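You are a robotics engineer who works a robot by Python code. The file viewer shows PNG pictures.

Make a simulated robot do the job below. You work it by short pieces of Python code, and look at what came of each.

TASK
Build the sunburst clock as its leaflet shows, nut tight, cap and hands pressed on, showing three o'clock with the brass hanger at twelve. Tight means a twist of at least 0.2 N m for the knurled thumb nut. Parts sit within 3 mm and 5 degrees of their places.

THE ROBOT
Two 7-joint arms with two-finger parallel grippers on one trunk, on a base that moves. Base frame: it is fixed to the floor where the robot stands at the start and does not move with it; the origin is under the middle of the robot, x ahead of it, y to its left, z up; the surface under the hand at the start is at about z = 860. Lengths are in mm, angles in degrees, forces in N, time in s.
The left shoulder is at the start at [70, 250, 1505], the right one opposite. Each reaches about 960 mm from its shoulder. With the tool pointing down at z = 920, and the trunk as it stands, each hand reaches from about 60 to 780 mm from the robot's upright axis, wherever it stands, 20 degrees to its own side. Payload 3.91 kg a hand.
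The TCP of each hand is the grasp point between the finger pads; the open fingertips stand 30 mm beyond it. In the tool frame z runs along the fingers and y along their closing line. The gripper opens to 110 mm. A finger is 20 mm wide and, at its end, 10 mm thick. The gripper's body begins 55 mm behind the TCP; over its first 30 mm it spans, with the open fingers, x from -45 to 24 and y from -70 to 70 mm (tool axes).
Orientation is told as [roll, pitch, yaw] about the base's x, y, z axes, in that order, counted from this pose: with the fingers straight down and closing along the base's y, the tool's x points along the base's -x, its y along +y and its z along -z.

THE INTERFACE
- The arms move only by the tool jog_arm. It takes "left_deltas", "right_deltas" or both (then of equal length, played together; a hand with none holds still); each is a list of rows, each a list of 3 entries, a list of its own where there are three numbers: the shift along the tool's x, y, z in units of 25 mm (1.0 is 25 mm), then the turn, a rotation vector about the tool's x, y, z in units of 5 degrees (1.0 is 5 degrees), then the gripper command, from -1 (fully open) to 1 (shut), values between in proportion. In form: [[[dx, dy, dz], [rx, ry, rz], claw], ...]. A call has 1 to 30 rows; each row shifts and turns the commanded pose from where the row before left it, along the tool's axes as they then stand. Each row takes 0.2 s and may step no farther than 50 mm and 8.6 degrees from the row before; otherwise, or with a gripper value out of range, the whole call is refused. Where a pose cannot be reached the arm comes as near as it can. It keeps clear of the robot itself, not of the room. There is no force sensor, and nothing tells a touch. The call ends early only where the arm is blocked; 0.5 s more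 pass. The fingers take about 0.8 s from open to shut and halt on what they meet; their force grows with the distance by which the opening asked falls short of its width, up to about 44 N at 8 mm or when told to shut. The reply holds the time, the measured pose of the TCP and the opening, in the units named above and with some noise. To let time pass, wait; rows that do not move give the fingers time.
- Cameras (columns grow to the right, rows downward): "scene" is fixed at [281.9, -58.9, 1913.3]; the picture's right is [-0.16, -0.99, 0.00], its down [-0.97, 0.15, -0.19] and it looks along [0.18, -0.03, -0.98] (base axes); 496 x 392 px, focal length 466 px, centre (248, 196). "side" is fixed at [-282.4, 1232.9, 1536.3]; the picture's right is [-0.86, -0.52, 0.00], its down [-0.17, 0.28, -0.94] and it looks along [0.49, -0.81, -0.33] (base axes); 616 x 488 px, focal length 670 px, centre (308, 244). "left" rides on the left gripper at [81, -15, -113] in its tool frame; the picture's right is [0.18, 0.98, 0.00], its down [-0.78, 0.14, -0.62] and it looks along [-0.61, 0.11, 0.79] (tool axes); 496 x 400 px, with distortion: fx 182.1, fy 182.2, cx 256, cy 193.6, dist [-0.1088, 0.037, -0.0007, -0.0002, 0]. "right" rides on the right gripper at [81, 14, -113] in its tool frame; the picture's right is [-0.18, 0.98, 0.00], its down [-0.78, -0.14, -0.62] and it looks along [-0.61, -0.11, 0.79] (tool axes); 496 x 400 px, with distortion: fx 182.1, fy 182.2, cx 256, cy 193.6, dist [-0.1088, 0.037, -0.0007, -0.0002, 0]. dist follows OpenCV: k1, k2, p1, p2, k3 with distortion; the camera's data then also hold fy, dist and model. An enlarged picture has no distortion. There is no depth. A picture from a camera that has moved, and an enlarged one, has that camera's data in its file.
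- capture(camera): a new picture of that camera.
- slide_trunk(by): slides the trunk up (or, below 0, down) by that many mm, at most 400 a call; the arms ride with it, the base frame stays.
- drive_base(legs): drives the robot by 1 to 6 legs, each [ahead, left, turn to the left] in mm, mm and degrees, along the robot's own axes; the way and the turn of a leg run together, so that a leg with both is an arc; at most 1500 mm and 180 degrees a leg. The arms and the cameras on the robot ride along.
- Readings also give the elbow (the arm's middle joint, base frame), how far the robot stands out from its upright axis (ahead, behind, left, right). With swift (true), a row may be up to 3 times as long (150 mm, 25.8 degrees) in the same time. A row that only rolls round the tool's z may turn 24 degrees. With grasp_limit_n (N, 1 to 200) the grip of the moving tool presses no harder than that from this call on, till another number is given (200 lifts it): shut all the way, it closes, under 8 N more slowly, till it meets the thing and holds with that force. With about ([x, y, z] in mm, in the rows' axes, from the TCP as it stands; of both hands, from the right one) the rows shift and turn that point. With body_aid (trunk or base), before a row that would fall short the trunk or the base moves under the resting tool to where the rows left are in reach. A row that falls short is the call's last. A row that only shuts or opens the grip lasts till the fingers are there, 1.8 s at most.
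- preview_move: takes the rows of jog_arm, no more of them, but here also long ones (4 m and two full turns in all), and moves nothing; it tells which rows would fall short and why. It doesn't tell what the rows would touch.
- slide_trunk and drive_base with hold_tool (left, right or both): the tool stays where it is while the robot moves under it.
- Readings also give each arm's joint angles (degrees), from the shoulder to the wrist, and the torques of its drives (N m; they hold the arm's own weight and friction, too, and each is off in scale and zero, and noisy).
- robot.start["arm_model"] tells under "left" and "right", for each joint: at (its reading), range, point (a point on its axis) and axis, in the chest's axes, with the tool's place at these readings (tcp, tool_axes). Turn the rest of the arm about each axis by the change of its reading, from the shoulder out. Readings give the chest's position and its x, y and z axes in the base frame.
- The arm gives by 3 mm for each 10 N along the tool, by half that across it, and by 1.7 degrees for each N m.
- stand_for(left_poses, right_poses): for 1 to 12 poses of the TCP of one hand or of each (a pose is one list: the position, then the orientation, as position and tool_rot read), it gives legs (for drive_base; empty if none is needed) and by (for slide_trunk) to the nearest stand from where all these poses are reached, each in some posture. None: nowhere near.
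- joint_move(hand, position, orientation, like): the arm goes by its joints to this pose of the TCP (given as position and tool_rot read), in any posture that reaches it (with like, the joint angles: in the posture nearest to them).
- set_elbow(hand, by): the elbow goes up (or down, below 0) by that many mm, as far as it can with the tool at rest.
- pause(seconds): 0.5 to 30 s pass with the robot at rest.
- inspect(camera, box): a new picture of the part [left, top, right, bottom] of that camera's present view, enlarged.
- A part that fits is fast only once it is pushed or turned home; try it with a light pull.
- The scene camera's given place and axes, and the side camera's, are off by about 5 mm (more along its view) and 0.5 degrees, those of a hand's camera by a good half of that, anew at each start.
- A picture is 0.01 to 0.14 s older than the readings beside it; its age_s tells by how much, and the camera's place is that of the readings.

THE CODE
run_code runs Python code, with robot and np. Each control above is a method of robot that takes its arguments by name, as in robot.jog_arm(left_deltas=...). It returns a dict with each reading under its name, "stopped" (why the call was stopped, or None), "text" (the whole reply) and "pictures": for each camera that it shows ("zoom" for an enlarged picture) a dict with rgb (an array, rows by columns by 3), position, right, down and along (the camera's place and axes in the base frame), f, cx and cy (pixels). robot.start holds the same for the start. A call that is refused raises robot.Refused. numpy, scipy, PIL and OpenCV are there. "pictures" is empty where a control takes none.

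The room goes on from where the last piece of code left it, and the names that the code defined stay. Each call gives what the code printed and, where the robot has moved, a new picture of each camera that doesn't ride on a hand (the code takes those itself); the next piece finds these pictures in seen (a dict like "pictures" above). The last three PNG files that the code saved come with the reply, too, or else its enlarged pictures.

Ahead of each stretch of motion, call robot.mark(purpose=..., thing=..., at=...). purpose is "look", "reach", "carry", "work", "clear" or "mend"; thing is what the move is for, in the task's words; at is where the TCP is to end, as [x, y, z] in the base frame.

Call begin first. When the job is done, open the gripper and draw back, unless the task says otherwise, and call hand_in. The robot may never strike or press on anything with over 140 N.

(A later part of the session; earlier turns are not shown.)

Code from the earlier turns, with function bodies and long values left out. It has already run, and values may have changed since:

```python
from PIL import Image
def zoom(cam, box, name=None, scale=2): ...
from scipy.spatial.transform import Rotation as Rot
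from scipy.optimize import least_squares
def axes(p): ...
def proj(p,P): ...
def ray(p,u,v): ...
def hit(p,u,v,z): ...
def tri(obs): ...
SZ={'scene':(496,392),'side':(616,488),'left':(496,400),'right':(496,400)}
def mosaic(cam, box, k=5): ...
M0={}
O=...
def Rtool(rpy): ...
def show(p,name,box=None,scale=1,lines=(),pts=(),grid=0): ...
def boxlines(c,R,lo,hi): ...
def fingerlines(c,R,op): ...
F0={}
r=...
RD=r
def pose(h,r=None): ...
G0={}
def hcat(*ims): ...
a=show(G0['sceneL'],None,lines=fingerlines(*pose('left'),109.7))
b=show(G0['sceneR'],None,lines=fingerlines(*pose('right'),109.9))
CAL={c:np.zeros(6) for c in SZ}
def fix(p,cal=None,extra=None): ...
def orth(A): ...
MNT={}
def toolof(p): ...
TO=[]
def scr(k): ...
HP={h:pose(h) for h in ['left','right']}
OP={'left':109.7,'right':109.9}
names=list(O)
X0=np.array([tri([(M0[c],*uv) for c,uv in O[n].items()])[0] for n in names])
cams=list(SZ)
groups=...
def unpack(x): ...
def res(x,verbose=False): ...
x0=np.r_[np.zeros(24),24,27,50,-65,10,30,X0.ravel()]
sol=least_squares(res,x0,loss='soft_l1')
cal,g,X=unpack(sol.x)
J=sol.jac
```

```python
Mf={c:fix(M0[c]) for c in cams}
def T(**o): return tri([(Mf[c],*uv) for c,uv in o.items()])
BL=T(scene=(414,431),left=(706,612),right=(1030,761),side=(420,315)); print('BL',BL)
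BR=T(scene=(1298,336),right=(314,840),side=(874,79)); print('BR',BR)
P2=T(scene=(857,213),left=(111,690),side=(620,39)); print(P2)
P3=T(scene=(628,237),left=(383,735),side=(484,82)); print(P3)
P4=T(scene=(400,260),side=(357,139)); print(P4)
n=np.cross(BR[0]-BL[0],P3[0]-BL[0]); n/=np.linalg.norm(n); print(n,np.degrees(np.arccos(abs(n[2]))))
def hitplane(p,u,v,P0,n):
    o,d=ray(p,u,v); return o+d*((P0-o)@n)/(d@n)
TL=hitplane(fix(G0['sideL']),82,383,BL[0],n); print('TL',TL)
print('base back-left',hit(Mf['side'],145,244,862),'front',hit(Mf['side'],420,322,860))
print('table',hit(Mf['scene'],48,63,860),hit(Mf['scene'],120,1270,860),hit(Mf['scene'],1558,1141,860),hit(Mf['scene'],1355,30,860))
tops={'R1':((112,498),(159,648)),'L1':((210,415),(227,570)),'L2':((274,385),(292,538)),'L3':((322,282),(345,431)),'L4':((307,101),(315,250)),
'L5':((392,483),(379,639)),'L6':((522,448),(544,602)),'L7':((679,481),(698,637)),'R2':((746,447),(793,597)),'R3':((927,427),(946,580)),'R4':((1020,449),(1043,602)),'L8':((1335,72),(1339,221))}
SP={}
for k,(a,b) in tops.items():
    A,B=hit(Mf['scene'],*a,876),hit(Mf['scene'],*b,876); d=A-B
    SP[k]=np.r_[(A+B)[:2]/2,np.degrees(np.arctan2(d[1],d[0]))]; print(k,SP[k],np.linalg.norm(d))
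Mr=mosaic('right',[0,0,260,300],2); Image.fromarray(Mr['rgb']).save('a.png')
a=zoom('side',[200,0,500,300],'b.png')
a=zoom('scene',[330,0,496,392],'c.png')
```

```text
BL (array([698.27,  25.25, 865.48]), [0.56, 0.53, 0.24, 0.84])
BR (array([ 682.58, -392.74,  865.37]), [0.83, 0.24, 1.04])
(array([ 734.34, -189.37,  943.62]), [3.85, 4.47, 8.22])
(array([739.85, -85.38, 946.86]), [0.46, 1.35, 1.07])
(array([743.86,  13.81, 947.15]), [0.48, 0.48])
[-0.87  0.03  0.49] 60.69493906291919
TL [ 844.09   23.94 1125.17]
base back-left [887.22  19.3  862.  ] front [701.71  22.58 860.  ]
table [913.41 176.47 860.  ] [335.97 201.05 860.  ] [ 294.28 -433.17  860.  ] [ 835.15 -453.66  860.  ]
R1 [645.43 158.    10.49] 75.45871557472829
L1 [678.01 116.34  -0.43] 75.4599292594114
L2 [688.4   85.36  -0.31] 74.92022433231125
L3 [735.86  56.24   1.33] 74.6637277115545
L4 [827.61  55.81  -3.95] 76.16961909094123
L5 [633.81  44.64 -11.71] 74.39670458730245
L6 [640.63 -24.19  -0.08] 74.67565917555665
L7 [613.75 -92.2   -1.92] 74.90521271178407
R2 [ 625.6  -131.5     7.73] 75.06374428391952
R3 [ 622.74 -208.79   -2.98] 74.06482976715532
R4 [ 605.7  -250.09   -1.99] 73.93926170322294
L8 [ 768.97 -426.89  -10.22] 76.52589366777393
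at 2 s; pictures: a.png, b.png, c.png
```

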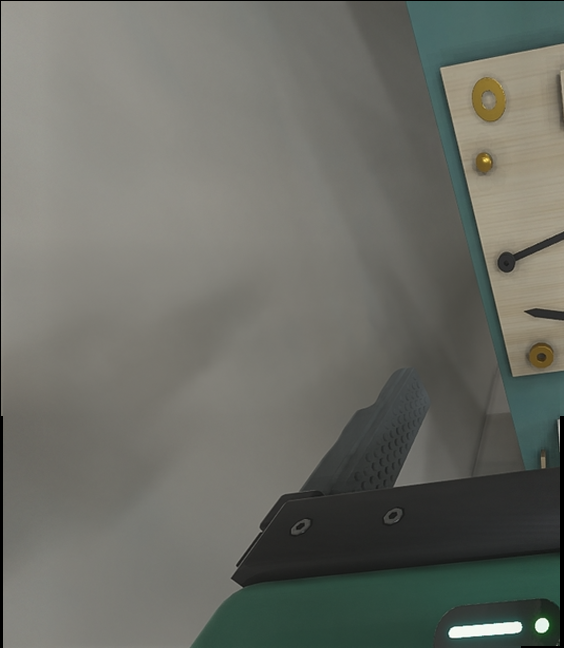

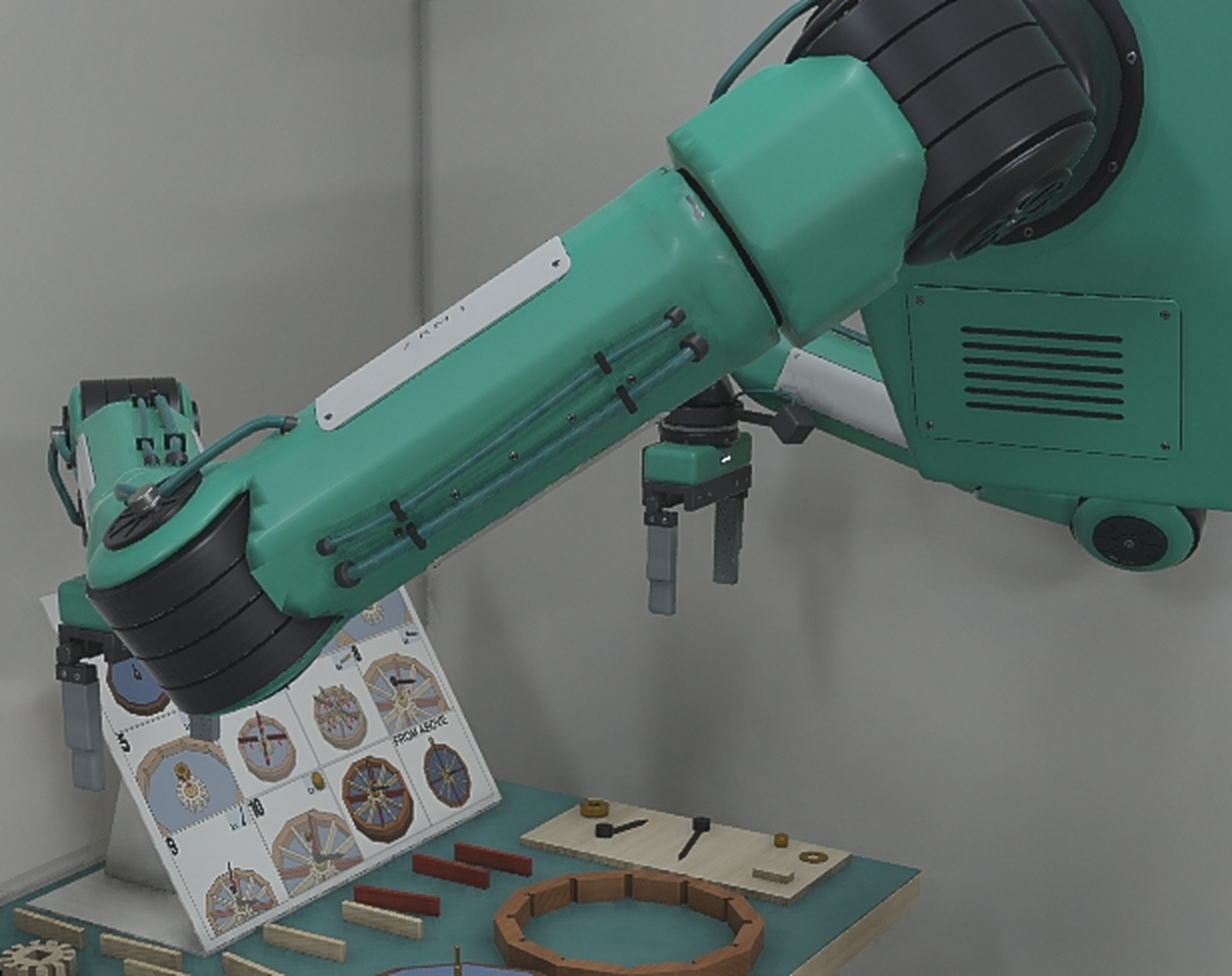

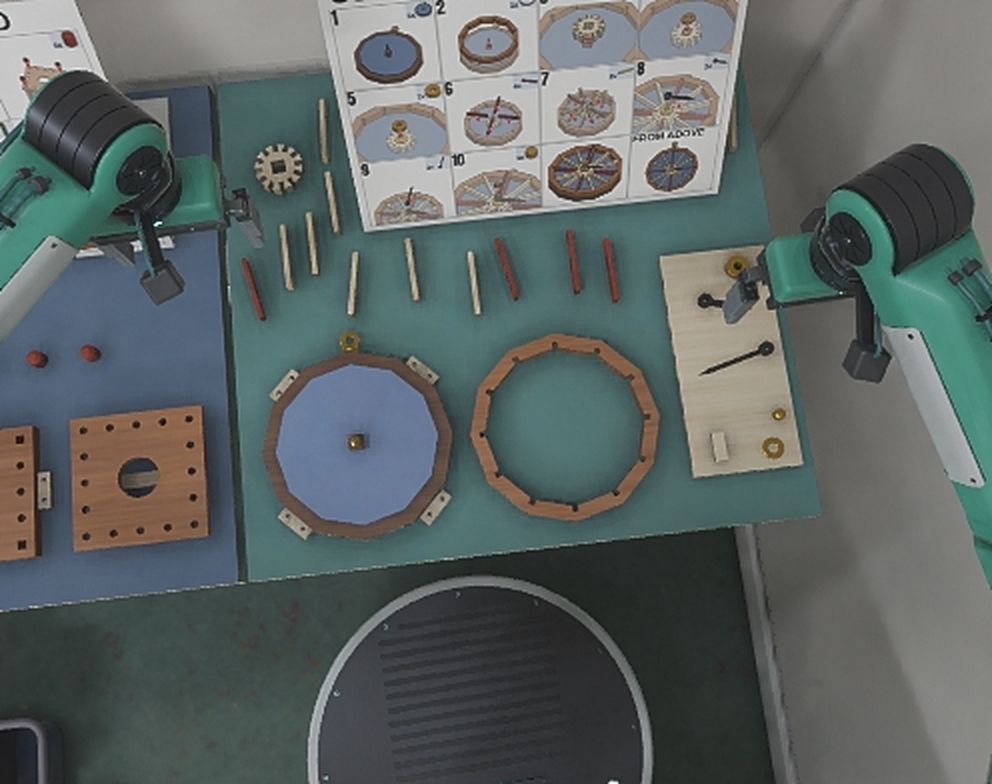

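```python
from scipy.ndimage import map_coordinates, gaussian_filter1d
sc=dict(robot.start['pictures']['scene'],cam='scene'); scf=fix(sc)
for uv in [(367,264),(386,390)]: print('skirting floor',hit(scf,*uv,0))
for uv in [(377,264),(400,390)]: print('skirting top',hit(scf,*uv,100))
b=fix(dict(zoom('side',[200,0,500,300]),cam='side'))
print('corner',tri([(b,424/2,200/2),(Mf['scene'],1500,110)]))
o1,d1=ray(b,424/2,200/2)
for uv in [(1403,222),(1560,10)]:
    o2,d2=ray(Mf['scene'],*uv); t=np.linalg.solve(np.c_[d1[:2],-d2[:2]],(o2-o1)[:2]); print(o2+d2*t[1])
print('gusset',hit(Mf['side'],266,199,862),hit(Mf['side'],365,222,862))
def seg(A,B,n=8,m=0.12):
    t=np.linspace(m,1-m,n)[:,None]; A=np.array(A,float);B=np.array(B,float)
    return np.c_[A+(B-A)*t,np.tile((B-A)/np.linalg.norm(B-A),(n,1))]
def circ(c,r,n=36,a0=0,a1=360,R=np.eye(3)):
    a=np.radians(np.linspace(a0,a1,n,endpoint=False))
    return np.c_[np.c_[r*np.cos(a),r*np.sin(a),0*a]@R.T+c,np.c_[-np.sin(a),np.cos(a),0*a]@R.T]
def polyv(cx,cy,z,R,yaw,n=12):
    a=np.radians(yaw-360/n*np.arange(n)); return np.c_[cx+R*np.cos(a),cy+R*np.sin(a),np.full(n,z)]
def polyseg(V,ks=None,n=8,m=0.12):
    N=len(V); return np.vstack([seg(V[k%N],V[(k+1)%N],n,m) for k in (range(N) if ks is None else ks)])
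def findedges(p,E,w,thr=4,sig=1.0,al=3):
    q=proj(p,E[:,:3]); t=proj(p,E[:,:3]+E[:,3:]*0.1)-q; t/=np.linalg.norm(t,axis=1)[:,None]; nn=np.c_[-t[:,1],t[:,0]]
    s=np.arange(-w-3,w+3.01,0.25); a=np.arange(-al,al+0.1,1.0)
    G=q[:,None,None,:]+nn[:,None,None,:]*s[None,:,None,None]+t[:,None,None,:]*a[None,None,:,None]-0.5
    im=p['rgb'].astype(np.float32); H,Wd=im.shape[:2]
    v=np.stack([map_coordinates(im[...,c],[G[...,1],G[...,0]],order=1,mode='nearest').mean(2) for c in range(3)],-1)
    gr=np.linalg.norm(gaussian_filter1d(v,sig*4,axis=1,order=1)*4,axis=2)
    ins=np.abs(s)<=w; sc_=gr*ins*np.exp(-0.5*(s/(w*1.0))**2)
    i=sc_.argmax(1); i=np.clip(i,1,len(s)-2); k=np.arange(len(q))
    ok=(gr[k,i]>thr)&(np.abs(s[i])<w-0.3)&(G[...,0].min((1,2))>5)&(G[...,1].min((1,2))>5)&(G[...,0].max((1,2))<Wd-5)&(G[...,1].max((1,2))<H-5)&(v.sum(2).min(1)>3)
    for _ in range(4):
        i=np.clip(i+(gr[k,np.minimum(i+1,len(s)-1)]>gr[k,i]).astype(int)-(gr[k,i-1]>gr[k,i]).astype(int),1,len(s)-2)
    y0,y1,y2=gr[k,i-1],gr[k,i],gr[k,i+1]; d=np.clip(0.5*(y0-y2)/np.minimum(y0-2*y1+y2,-1e-6),-1,1)
    return q+nn*(s[i]+d*0.25)[:,None],nn,ok
def fitedges(model,x0,ws=(8,4,2.5),prior=None,thr=4,quiet=False):
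    # model(x) -> list of (picture, samples)
    x=np.array(x0,float)
    for w in ws:
        obs=[findedges(p,E,w,thr) for p,E in model(x)]
        def f(x):
            o=[((proj(p,E[:,:3])-q)*nn).sum(1)[ok] for (p,E),(q,nn,ok) in zip(model(x),obs)]
            if prior is not None: o.append(np.atleast_1d(prior(x)))
            return np.concatenate(o)
        s=least_squares(f,x,loss='cauchy',f_scale=0.7); x=s.x
    if not quiet: print('n',[int(o[2].sum()) for o in obs],'of',[len(o[2]) for o in obs],'mad px',np.median(np.abs(s.fun)).round(2))
    fitedges.obs=obs
    return x
def m_base(x):
    cx,cy,yaw,z,R=x; V=polyv(cx,cy,z,R,yaw)
    return [(Mf['scene'],polyseg(V)),(Mf['left'],polyseg(V,[10,11,0,9,1])),(Mf['side'],polyseg(V,[11,0,1,2,3,4]))]
xb=fitedges(m_base,[449,61.6,-2,885.4,89]); print('plate',xb)
def m_ring(x):
    cx,cy,yaw,z,R,Ri=x; V=polyv(cx,cy,z,R,yaw); Vi=polyv(cx,cy,z,Ri,yaw)
    return [(Mf['scene'],polyseg(V)),(Mf['scene'],polyseg(Vi,[4,5,6,7,8],m=0.2)),(Mf['right'],polyseg(V,[9,10,11,0,1,2,3])),(Mf['right'],polyseg(Vi,[8,9,10,11,0,1,2,3],m=0.2))]
xr=fitedges(m_ring,[434.7,-167,-2.6,880,105,90]); print('ring',xr)
cl=lambda V:np.vstack([V,V[:1]])
show(Mf['scene'],'a.png',[130,660,1180,1230],1.3,[cl(polyv(*xb[[0,1,3,4,2]])),cl(polyv(*xr[[0,1,3,4,2]])),cl(polyv(*xr[[0,1,3,5,2]]))]);
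```

```text
skirting floor [ 303.19 -560.41    0.  ]
skirting floor [-178.24 -535.67    0.  ]
skirting top [ 296.44 -571.97  100.  ]
skirting top [-161.63 -561.07  100.  ]
corner (array([ 588.48, -249.35, 1397.28]), [68.12, 68.12])
[ 888.02 -592.89  500.33]
[ 909.8  -626.91  708.88]
gusset [874.6  -63.28 862.  ] [806.8  -64.57 862.  ]
n [96, 31, 48] of [96, 40, 48] mad px 0.24
plate [448.7   61.8   -2.3  885.55  89.09]
n [91, 40, 56, 64] of [96, 40, 56, 64] mad px 0.22
ring [ 434.47 -167.05   -2.65  880.02  105.37   89.81]
at 2 s; pictures: a.png
```

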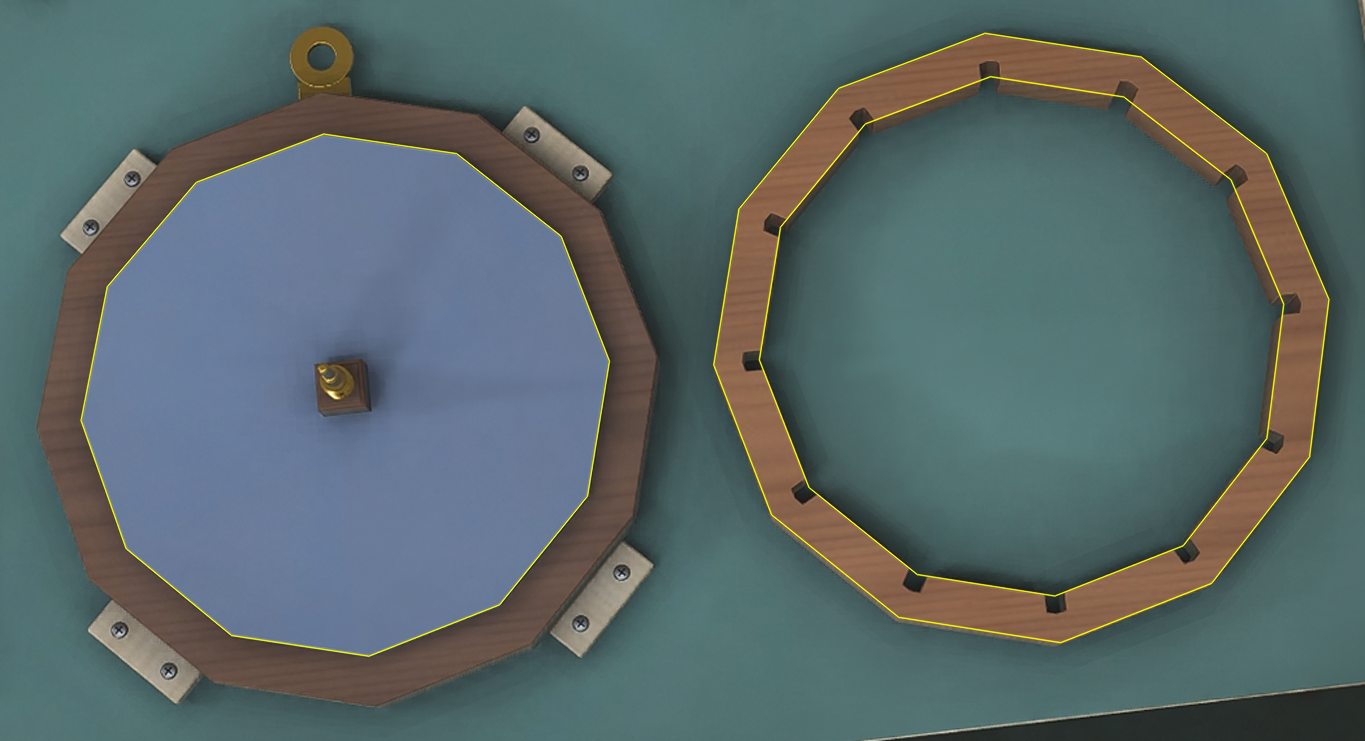

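```python
AM=robot.start['arm_model']
def fk(h,q,chest=None):
    m=AM[h]; Rr=np.eye(3); t=np.zeros(3); P=[];A=[]
    for i in range(7):
        a=Rr@np.array(m['axis'][i]); a/=np.linalg.norm(a); p=Rr@np.array(m['point'][i])+t; P.append(p);A.append(a)
        Ri=Rot.from_rotvec(a*np.radians(q[i]-m['at'][i])).as_matrix(); Rr=Ri@Rr; t=Ri@(t-p)+p
    c=Rr@np.array(m['tcp'])+t; R=Rr@orth(np.array(m['tool_axes'])).T
    C=np.array(RD['chest position']) if chest is None else np.array(chest); CA=np.array(RD['chest axes']).T
    return C+CA@c,CA@R,C+np.array(P)@CA.T,np.array(A)@CA.T
for h in AM: 
    c,R,P,A=fk(h,RD[h+'_joint angles']); print(h,c,RD[h+'_position'],P[3],np.linalg.norm(P[3]-P[1]),np.linalg.norm(P[5]-P[3]),np.linalg.norm(c-P[5]))
a=zoom('scene',[355,255,425,392],'a.png'); Za=fix(dict(a,cam='scene'))
b=zoom('scene',[365,0,465,90],'b.png'); Zb=fix(dict(b,cam='scene'))
c=zoom('side',[250,385,400,488],'c.png'); Zc=fix(dict(c,cam='side'))
```

```text
left [ 619.24  168.32 1105.43] [624.3, 165.5, 1102.6] [ 353.02  425.81 1283.58] 400.50178368437054 370.50792034464695 190.00433246638335
right [ 477.04 -368.82 1119.35] [481.7, -369.4, 1116.8] [ 145.77 -485.49 1190.42] 400.5120495638471 370.4804267719247 190.00430615736326
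at 2 s; pictures: a.png, b.png, c.png
```

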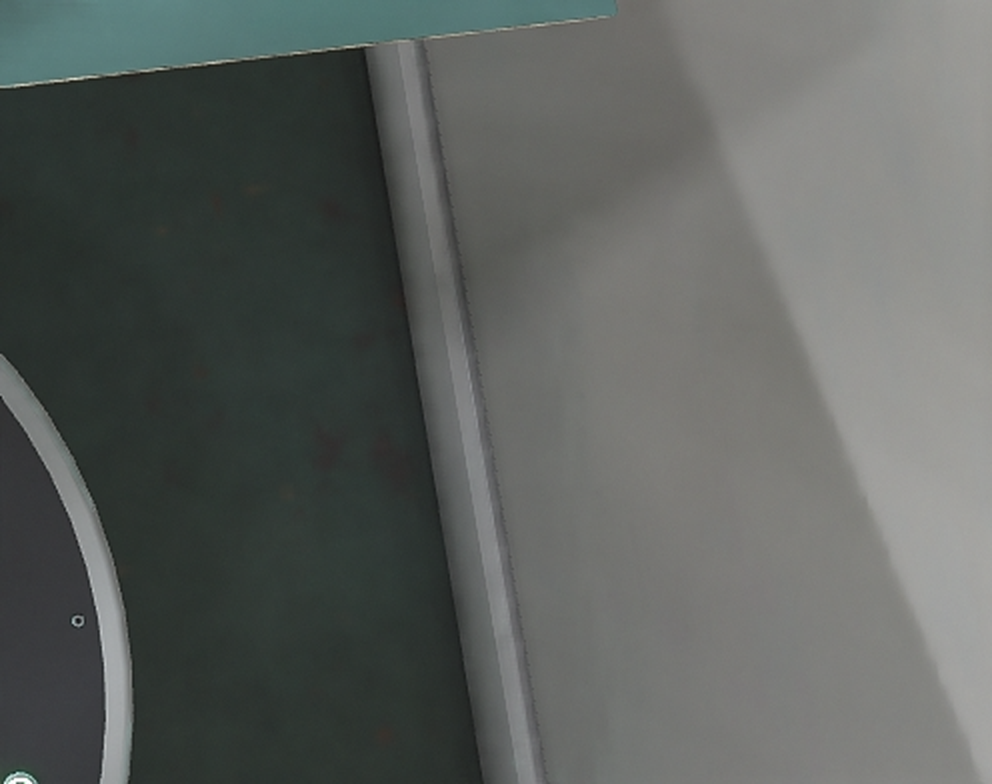

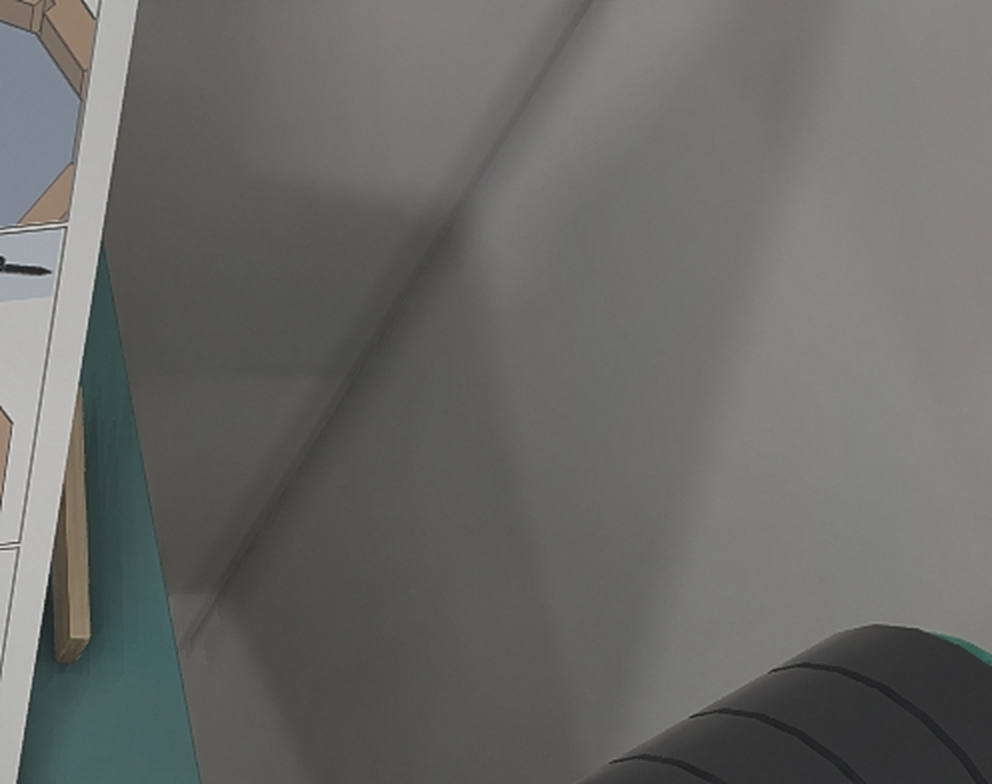

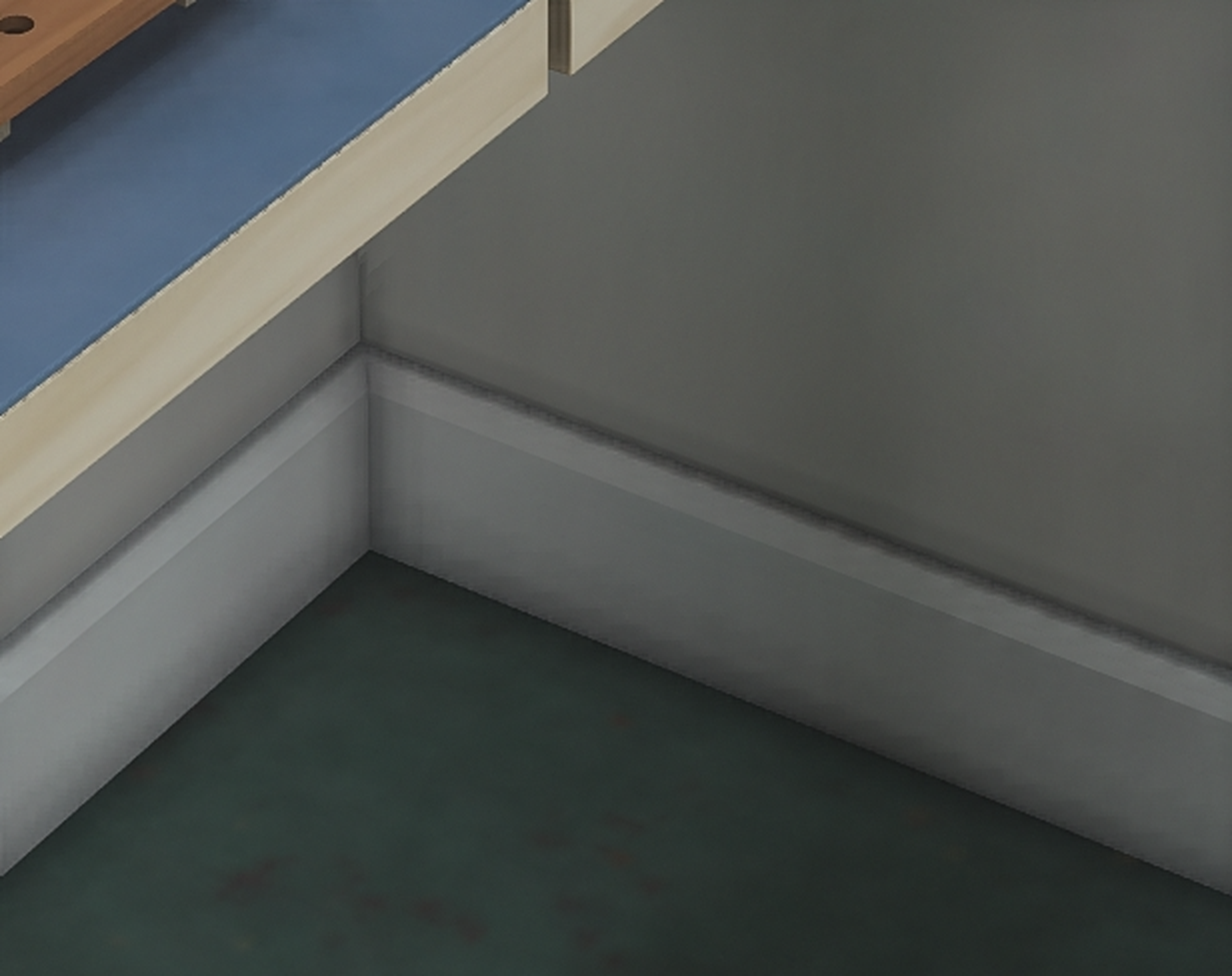

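```python
print(hit(Za,366/2,48/2,0),hit(Za,483/2,780/2,0), hit(Zc,370/2,549/2,0),hit(Zc,1230/2,893/2,0),hit(Zc,2/2,875/2,0))
o1,d1=ray(Zc,360/2,300/2)
for uv in [(186,648),(590,2)]:
    o2,d2=ray(Zb,uv[0]/2,uv[1]/2); t=np.linalg.solve(np.c_[d1[:2],-d2[:2]],(o2-o1)[:2]); print('corner',o2+d2*t[1])
def simik(h,q,c,R,chest,n=60):
    q=np.array(q,float); lo,hi=np.array(AM[h]['range']).T
    for _ in range(n):
        c0,R0_,P,A=fk(h,q,chest); e=np.r_[c-c0,200*Rot.from_matrix(R@R0_.T).as_rotvec()]
        if np.linalg.norm(e)<0.05: break
        J=np.vstack([np.cross(A,c0-P).T,200*A.T]); e*=min(1,25/np.linalg.norm(e))
        w=np.clip(np.minimum(q-lo,hi-q)/12,0.02,1); Jw=J*w
        q=np.clip(q+np.degrees(w*(Jw.T@np.linalg.solve(Jw@Jw.T+25*np.eye(6),e))),lo,hi)
    c0,R0_,P,A=fk(h,q,chest); return q,np.linalg.norm(c-c0),P[3]
def tip2tcp(tip,rpy):
    R=Rtool(rpy); return np.array(tip,float)-30*R[:,2],R
TG={'right':[('ring',[410,-258,866],[0,0,-17]),('ringP',[424,-30,888],[0,0,-17]),('washer',[375,-393,866],[0,0,0]),('ctr',[449,62,905],[0,0,0]),('nut',[587,-395,867],[0,0,0]),('ctr',[449,62,905],[0,0,90]),('R4',[606,-250,864],[0,0,0]),('s3',[447,5,890],[0,0,88]),('L8',[755,-427,866],[-18,-25,-10]),('s1',[497,32,890],[0,-25,-32]),('cap',[417,-408,867],[0,0,0])],
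'left':[('hub',[788,114,864],[0,0,0]),('ctr',[449,62,890],[0,0,0]),('R1',[645,158,864],[0,0,10]),('s9',[451,120,890],[0,0,-92]),('L3',[728,56,866],[0,-25,0]),('L4',[820,56,866],[-20,0,-4]),('s11',[499,88,890],[0,0,28])]}
print(Rtool([-20,0,0])[:,2],Rtool([0,-25,0])[:,2])
TG['right'][8]=('L8',[755,-427,866],[18,-25,-10])
for st in [(0,0,-150),(0,0,-300),(120,60,0),(120,60,-100),(100,80,-150)]:
    ch=np.array(RD['chest position'])+st; print('stand',st)
    for h in TG:
        q=RD[h+'_joint angles']
        for n,tip,rpy in TG[h]:
            q,e,el=simik(h,q,*tip2tcp(tip,rpy),ch,150); print('  ',h,n,q.round(0),round(e,1),el.round(0))
```

```text
[ 305.42 -562.07    0.  ] [-183.91 -541.26    0.  ] [ 885.9  -588.14    0.  ] [ 447.18 -571.1     0.  ] [ 897.43 -314.41    0.  ]
corner [ 897.75 -600.59  474.88]
corner [ 896.78 -599.08  879.21]
[ 0.   -0.34 -0.94] [ 0.42  0.   -0.91]
stand (0, 0, -150)
   right ring [  -1.   23.  -16.  118.   23. -109.   42.] 0.0 [  84. -401.  984.]
   right ringP [  15.    7.  -43.  108.   17. -114.   65.] 0.0 [ 189. -284.  975.]
   right washer [ -12.   33.    2.  118.   34. -102.   14.] 0.0 [  18. -470. 1024.]
   right ctr [  22.   -4.  -47.   97.   15. -114.   52.] 0.0 [ 233. -208.  992.]
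   right nut [  22.   25.   -8.   84.   26. -103.    4.] 0.0 [ 222. -414. 1023.]
   right ctr [  30.    2.  -56.   97.   27. -110.  -28.] 0.0 [ 276. -246. 1012.]
   right R4 [  25.   13.  -15.   84.   18. -105.   14.] 0.0 [ 253. -332. 1008.]
   right s3 [  26.    8.  -53.  102.   27. -110.  -30.] 0.0 [ 254. -292. 1002.]
   right L8 [ 34.  21.   2.  56.  37. -70. -10.] 0.0 [ 296. -392. 1057.]
   right s1 [  6. -17. -35.  95. -34. -99.  60.] 0.0 [ 127. -120.  980.]
   right cap [  -4.   22.    9.  112.   24. -109.    0.] 0.0 [  61. -401.  984.]
   left hub [ 69.  -9. -61.   2.  57. -69.  12.] 5.4 [ 438.  170. 1222.]
   left ctr [  59.  -23.  -77.    2.   65. -102.   27.] 154.4 [ 382.   76. 1175.]
   left R1 [ 66.  -8. -67.   2.  64. -85.  20.] 69.9 [ 432.  177. 1202.]
   left s9 [  60.  -17.  -70.    2.   61. -104.  -73.] 165.3 [ 399.  117. 1170.]
   left L3 [ 65. -17. -74.   2.  54. -60.  27.] 68.2 [ 413.  112. 1204.]
   left L4 [ 68.  -8. -19.   3.  37. -64.  -2.] 27.9 [ 443.  185. 1227.]
   left s11 [  62.  -18.  -32.    2.   23. -100.   49.] 139.5 [ 410.  113. 1195.]
stand (0, 0, -300)
   right ring [  23.   45.  -32.  130.   56. -114.   71.] 0.0 [ 197. -526.  944.]
   right ringP [  50.   20.  -64.  119.   59. -114.  100.] 0.0 [ 367. -367.  964.]
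   right washer [  -4.   50.    3.  131.   57. -114.   31.] 0.0 [  73. -556.  947.]
   right ctr [  55.    6.  -66.  106.   58. -114.   85.] 0.0 [ 400. -276.  982.]
   right nut [  33.   39.  -19.   95.   47. -114.   19.] 0.0 [ 257. -494.  950.]
   right ctr [  55.    6.  -67.  106.   59. -114.   -5.] 0.0 [ 401. -277.  983.]
   right R4 [  41.   29.  -33.   95.   46. -114.   34.] 0.0 [ 314. -432.  946.]
   right s3 [  52.   14.  -64.  112.   58. -114.   -6.] 0.0 [ 382. -331.  968.]
   right L8 [ 40.  14.  17.  72.  22. -93. -10.] 0.0 [ 335. -351.  923.]
   right s1 [  14.  -23.  -36.  107.  -39. -115.   49.] 7.3 [170. -83. 855.]
   right cap [  39.  -23.   55.  123.  -53. -115.  -74.] 28.8 [ 315. -108.  922.]
   left hub [ 71.   5. -60.  38.  57. -91.  27.] 0.0 [ 451.  269. 1087.]
   left ctr [  52.   25.  -64.  118.   62. -111.   79.] 0.0 [368. 401. 985.]
   left R1 [  56.   25.  -55.   85.   57. -104.   56.] 0.0 [ 381.  406. 1007.]
   left s9 [  57.   36.  -68.  121.   67. -104.  -15.] 0.0 [ 355.  468. 1028.]
   left L3 [ 55.  14. -57.  80.  33. -88.  50.] 0.0 [398. 331. 991.]
   left L4 [ 78.  -7. -43.   6.  61. -80.   4.] 3.1 [ 459.  190. 1135.]
   left s11 [  50.   25.  -56.  111.   59. -113.   97.] 0.0 [358. 403. 974.]
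stand (120, 60, 0)
   right ring [-24.  23.  -8. 109.  17. -82.  31.] 0.0 [  57. -342. 1159.]
   right ringP [-16.   3. -28. 108.  -5. -92.  45.] 0.0 [  97. -203. 1116.]
   right washer [-33.  40.  -1. 105.  35. -69.  11.] 0.0 [  39. -444. 1235.]
   right ctr [ -7.  -2. -38. 100.  -6. -96.  37.] 0.0 [ 156. -165. 1107.]
   right nut [  2.  31.  -7.  81.  31. -81.   1.] 0.0 [ 224. -392. 1161.]
   right ctr [  8.  12. -58. 100.  13. -94. -31.] 0.0 [ 256. -254. 1115.]
   right R4 [  5.  19. -13.  85.  19. -86.  11.] 0.0 [ 243. -313. 1128.]
   right s3 [  5.  18. -55. 103.  14. -91. -32.] 0.0 [ 234. -298. 1122.]
   right L8 [ 19.  28.  -2.  52.  54. -53. -21.] 0.0 [ 321. -375. 1175.]
   right s1 [-19. -17. -25.  96. -44. -71.  59.] 0.0 [  82.  -65. 1140.]
   right cap [-25.  29.   8. 100.  30. -78.  -2.] 0.0 [  59. -387. 1181.]
   left hub [ 50.  -3. -66.  27.  49. -65.  31.] 0.0 [ 497.  271. 1252.]
   left ctr [ 24.  18. -79.  98.  28. -86.  76.] 0.0 [ 353.  417. 1155.]
   left R1 [ 35.  19. -69.  74.  41. -75.  61.] 0.0 [ 414.  426. 1194.]
   left s9 [ 41.  26. -99. 103.  38. -74.  -4.] 0.0 [ 428.  471. 1226.]
   left L3 [ 34.   6. -69.  64.  12. -62.  63.] 0.0 [ 419.  335. 1178.]
   left L4 [ 54. -13. -24.   2.  38. -53.  -1.] 12.1 [ 515.  214. 1294.]
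   left s11 [ 43. -23. -90.   2.  67. -82.  63.] 124.7 [ 435.  136. 1242.]
stand (120, 60, -100)
   right ring [-25.  26.  -4. 125.  22. -95.  35.] 0.0 [  55. -365. 1070.]
   right ringP [ -12.    6.  -32.  122.   -2. -108.   49.] 0.0 [ 121. -220. 1011.]
   right washer [-39.  42.  10. 120.  39. -80.  13.] 0.0 [  19. -461. 1165.]
   right ctr [  -1.    0.  -44.  113.   -1. -112.   43.] 0.0 [ 194. -178. 1005.]
   right nut [  1.  35.  -3.  95.  35. -94.   5.] 0.0 [ 217. -416. 1076.]
   right ctr [  14.   13.  -60.  113.   20. -109.  -24.] 0.0 [ 295. -260. 1025.]
   right R4 [   6.   22.  -11.   99.   23. -100.   14.] 0.0 [ 248. -333. 1036.]
   right s3 [  10.   20.  -55.  117.   20. -105.  -27.] 0.0 [ 266. -308. 1030.]
   right L8 [ 15.  31.   2.  71.  49. -66. -10.] 0.0 [ 296. -395. 1078.]
   right s1 [-16. -12. -35. 110. -40. -90.  58.] 0.0 [ 100.  -98. 1025.]
   right cap [-29.  34.  14. 115.  36. -89.   3.] 0.0 [  47. -417. 1108.]
   left hub [ 51.   7. -66.  53.  49. -80.  41.] 0.0 [ 506.  341. 1162.]
   left ctr [ 30.  19. -77. 112.  33. -98.  81.] 0.0 [ 382.  425. 1073.]
   left R1 [ 38.  24. -66.  89.  44. -87.  66.] 0.0 [ 427.  456. 1118.]
   left s9 [ 46.  29. -95. 117.  44. -86.  -1.] 0.0 [ 445.  488. 1153.]
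   left L3 [ 38.  11. -68.  80.  17. -75.  63.] 0.0 [ 440.  369. 1098.]
   left L4 [ 51.   1. -54.  39.  60. -70.  21.] 0.0 [ 509.  301. 1164.]
   left s11 [  25.   19.  -65.  109.   31. -100.   97.] 0.0 [ 356.  426. 1060.]
stand (100, 80, -150)
   right ring [ -21.   29.   -0.  128.   27. -103.   35.] 0.0 [  60. -361. 1020.]
   right ringP [   1.   18.  -40.  127.   16. -115.   65.] 0.0 [ 191. -284.  972.]
   right washer [-31.  28.  24. 123.  36. -99.  -2.] 0.0 [   8. -366. 1045.]
   right ctr [  19.   14.  -57.  118.   26. -115.   67.] 0.0 [ 304. -250.  987.]
   right nut [  10.   14.   20.   96.   10. -110.  -19.] 0.0 [ 254. -275.  978.]
   right ctr [  19.   14.  -58.  118.   26. -115.  -23.] 0.0 [ 306. -251.  988.]
   right R4 [  10.    4.    8.  101.    3. -112.   -7.] 0.0 [ 258. -204.  966.]
   right s3 [   8.   17.  -46.  122.   19. -115.  -34.] 0.0 [ 239. -270.  974.]
   right L8 [ 28.   9.  38.  71.  17. -87. -32.] 0.0 [ 370. -247. 1017.]
   right s1 [-18. -22. -28. 116. -46. -89.  43.] 0.0 [  71.  -12. 1000.]
   right cap [   2.   -6.   48.  117.   -6. -114.  -51.] 0.0 [ 196. -141.  956.]
   left hub [ 56.   5. -65.  52.  51. -84.  42.] 0.0 [ 504.  346. 1136.]
   left ctr [  34.   16.  -75.  113.   38. -104.   83.] 0.0 [ 394.  421. 1036.]
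   left R1 [ 43.  22. -65.  90.  47. -92.  67.] 0.0 [ 432.  461. 1082.]
   left s9 [ 50.  26. -91. 119.  49. -91.  -0.] 0.0 [ 449.  490. 1117.]
   left L3 [ 43.   9. -68.  81.  20. -80.  63.] 0.0 [ 446.  374. 1069.]
   left L4 [ 55.  -1. -53.  38.  59. -74.  23.] 0.0 [ 505.  305. 1138.]
   left s11 [  29.   16.  -64.  110.   35. -107.   98.] 0.0 [ 368.  423. 1020.]
at 2 s; pictures: none, as the robot has not moved
```

```python
print('bamboo leaflet corner',hit(Mf['left'],1131,709,865),hit(Mf['side'],90,482,865),hit(Mf['side'],2,527,865))
sd=fix(dict(robot.start['pictures']['side'],cam='side'))
for uv in [(457,237*0+137),(428,100),(545,152)]:
    print(uv,hitplane(sd,*uv,np.array([0,140,0]),np.array([0,1.,0])))
print('pedestal',hitplane(sd,530,345,np.array([0,100,0]),np.array([0,1.,0])))
TG['left'][5]=('L4',[820,56,866],[-22,0,-4])
for st in [(130,60,-60)]:
    ch=np.array(RD['chest position'])+st; print('stand',st)
    for h in TG:
        q=RD[h+'_joint angles']
        for n,tip,rpy in TG[h]:
            q,e,el=simik(h,q,*tip2tcp(tip,rpy),ch,150); print('  ',h,n,q.round(0),round(e,1),el.round(0))
print(robot.stand_for(left_poses=[[788,114,894,0,0,0],[820,67,894,-22,0,-4],[449,62,930,0,0,0]],right_poses=[[375,-393,896,0,0,0],[742,-430,894,8,-35,-10],[449,62,970,0,0,0]]))
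```

```text
bamboo leaflet corner [712.53 244.73 865.  ] [711.34 248.24 865.  ] [713.69 300.53 865.  ]
(457, 137) [  89.36  140.   1328.86]
(428, 100) [ 144.51  140.   1386.65]
(545, 152) [ -55.66  140.   1318.4 ]
pedestal [-60.19 100.   959.69]
stand (130, 60, -60)
   right ring [-27.  25.  -5. 120.  19. -89.  33.] 0.0 [  54. -356. 1111.]
   right ringP [ -16.    5.  -30.  117.   -4. -101.   47.] 0.0 [ 106. -214. 1056.]
   right washer [-39.  42.   6. 115.  37. -74.  12.] 0.0 [  29. -457. 1201.]
   right ctr [  -6.   -1.  -41.  110.   -4. -105.   40.] 0.0 [ 173. -172. 1046.]
   right nut [ -0.  33.  -4.  92.  33. -89.   4.] 0.0 [ 217. -409. 1110.]
   right ctr [  10.   13.  -60.  110.   16. -103.  -27.] 0.0 [ 278. -260. 1059.]
   right R4 [  4.  21. -12.  96.  21. -95.  13.] 0.0 [ 244. -327. 1071.]
   right s3 [   6.   19.  -55.  113.   16. -100.  -29.] 0.0 [ 253. -308. 1066.]
   right L8 [ 14.  30.   1.  66.  51. -61. -13.] 0.0 [ 301. -391. 1114.]
   right s1 [-20. -14. -31. 106. -43. -81.  58.] 0.0 [  86.  -82. 1076.]
   right cap [-30.  33.  11. 110.  34. -84.   2.] 0.0 [  51. -409. 1144.]
   left hub [ 49.   6. -67.  49.  48. -76.  40.] 0.0 [ 507.  331. 1189.]
   left ctr [ 27.  19. -79. 108.  30. -94.  80.] 0.0 [ 374.  425. 1103.]
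   left R1 [ 36.  23. -67.  85.  42. -83.  65.] 0.0 [ 426.  450. 1146.]
   left s9 [ 43.  28. -97. 113.  40. -81.  -1.] 0.0 [ 446.  484. 1181.]
   left L3 [ 36.  10. -69.  76.  14. -71.  64.] 0.0 [ 436.  362. 1126.]
   left L4 [ 50.  -1. -54.  33.  63. -65.  16.] 0.0 [ 512.  290. 1196.]
   left s11 [ 22.  20. -67. 105.  28. -95.  96.] 0.0 [ 352.  428. 1094.]
{'stopped': None, 'text': 'legs: [[225.0, -75.0, 0.0]]\nby: -100.0', 'legs': [[225.0, -75.0, 0.0]], 'by': -100.0, 'pictures': {}}
at 2 s; pictures: scene, side
```

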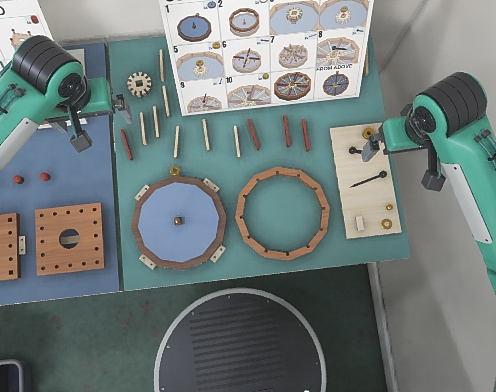

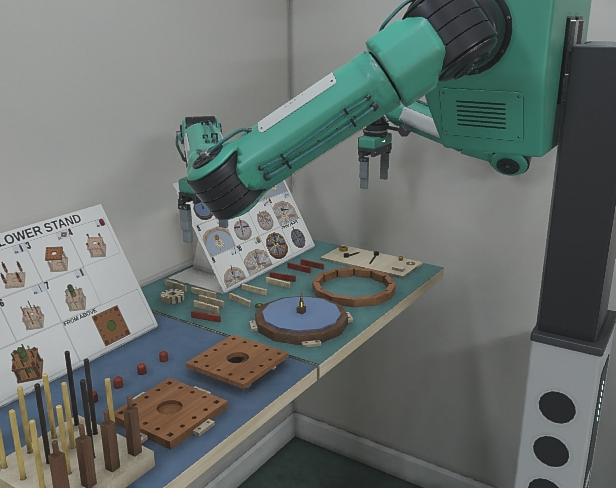

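```python
def rd(r):
    global RD
    if 'left_position' in r: RD=r
    return r
def brief(r,hs=('left','right')):
    print('t',r['time'],'stopped',r['stopped'],'chest',r['chest position'],'out',r['stands out'])
    for h in hs: print(' ',h,r[h+'_position'],r[h+'_tool_rot'],'op',r[h+'_opening'],'q',r[h+'_joint angles'],'el',r[h+'_elbow'],'tq',r[h+'_joint torques'])
robot.mark(purpose='reach',thing='ring',at=[455,-259,897])
r=rd(robot.drive_base(legs=[[145,55,0]],hold_tool='left')); brief(r); print(r['robot x, y, heading'])
r=rd(robot.slide_trunk(by=-70)); brief(r); print(r['robot x, y, heading'],r['chest axes'])
```

```text
t 5.6 stopped None chest [149.6, 54.5, 1502.9] out [534.0, 290.0, 521.0, 569.0]
  left [624.1, 166.2, 1102.7] [0.1, 0.1, 0.0] op 109.7 q [41.7, 31.2, -64.1, 109.9, 50.9, -99.4, 65.8] el [456.3, 496.4, 1249.1] tq [14.7, 2.42, 5.42, 4.52, -0.08, -0.13, 0.12]
  right [626.4, -313.8, 1117.4] [0.2, 0.1, 0.1] op 109.9 q [10.2, 36.6, -9.5, 111.5, 40.7, -111.2, 21.6] el [293.4, -431.5, 1188.5] tq [7.57, 8.59, 6.73, 3.95, 0.03, 0.05, 0.02]
[142.7, 59.4, 0.2]
t 7.0 stopped None chest [149.5, 54.4, 1433.9] out [534.0, 290.0, 521.0, 569.0]
  left [622.5, 168.1, 1034.3] [0.1, 0.1, 0.0] op 109.7 q [41.7, 31.2, -64.0, 109.9, 51.0, -99.4, 65.7] el [453.1, 494.4, 1179.0] tq [14.76, 2.98, 5.25, 4.21, -0.13, 0.07, 0.07]
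  right [626.0, -314.5, 1048.4] [0.2, 0.1, 0.1] op 109.9 q [10.3, 36.6, -9.6, 111.5, 40.7, -111.2, 21.6] el [290.3, -432.4, 1122.8] tq [8.13, 8.91, 6.92, 3.63, 0.04, 0.13, -0.02]
[142.5, 59.3, 0.2] [[1.0, -0.0001, -0.0031], [0.0001, 1.0, 0.0005], [0.0031, -0.0005, 1.0]]
at 7 s; pictures: scene, side
```

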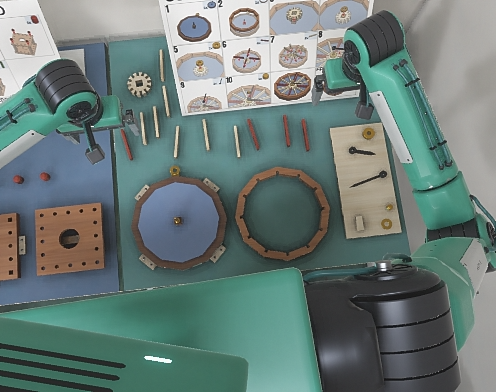

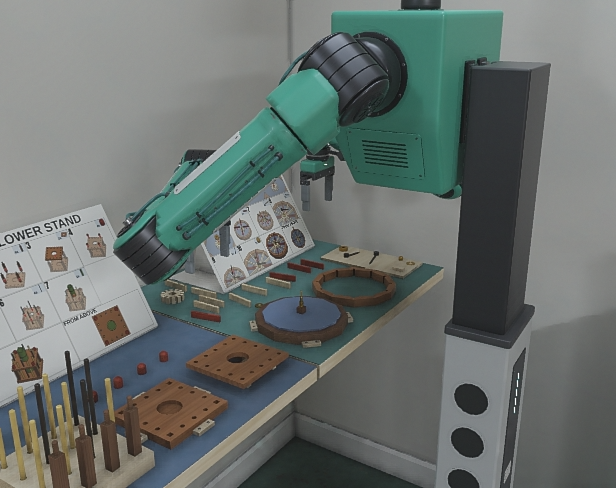

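```python
VW={}
def view(name,cam,box,k=4):
    p=mosaic(cam,box,k); p['rd']=RD; p['name']=name; VW[name]=p; return p
for c in cams: VW['0'+c]=dict(M0[c],rd=robot.start,name='0'+c)
p=view('1left','left',[20,0,330,215],4); Image.fromarray(p['rgb']).save('a.png')
p=view('1right','right',[130,0,496,225],4); Image.fromarray(p['rgb']).save('b.png')
for h in ['left','right']:
    c,R=pose(h); c2,R2=toolof(VW['1'+h]); print(h,c2-c,np.degrees(Rot.from_matrix(R2@R.T).as_rotvec()))
```

```text
left [ 2.19 -1.6   0.74] [ 0.04 -0.09 -0.06]
right [ 0.28  0.82 -1.15] [ 0.01 -0.04 -0.01]
at 7 s; pictures: a.png, b.png
```

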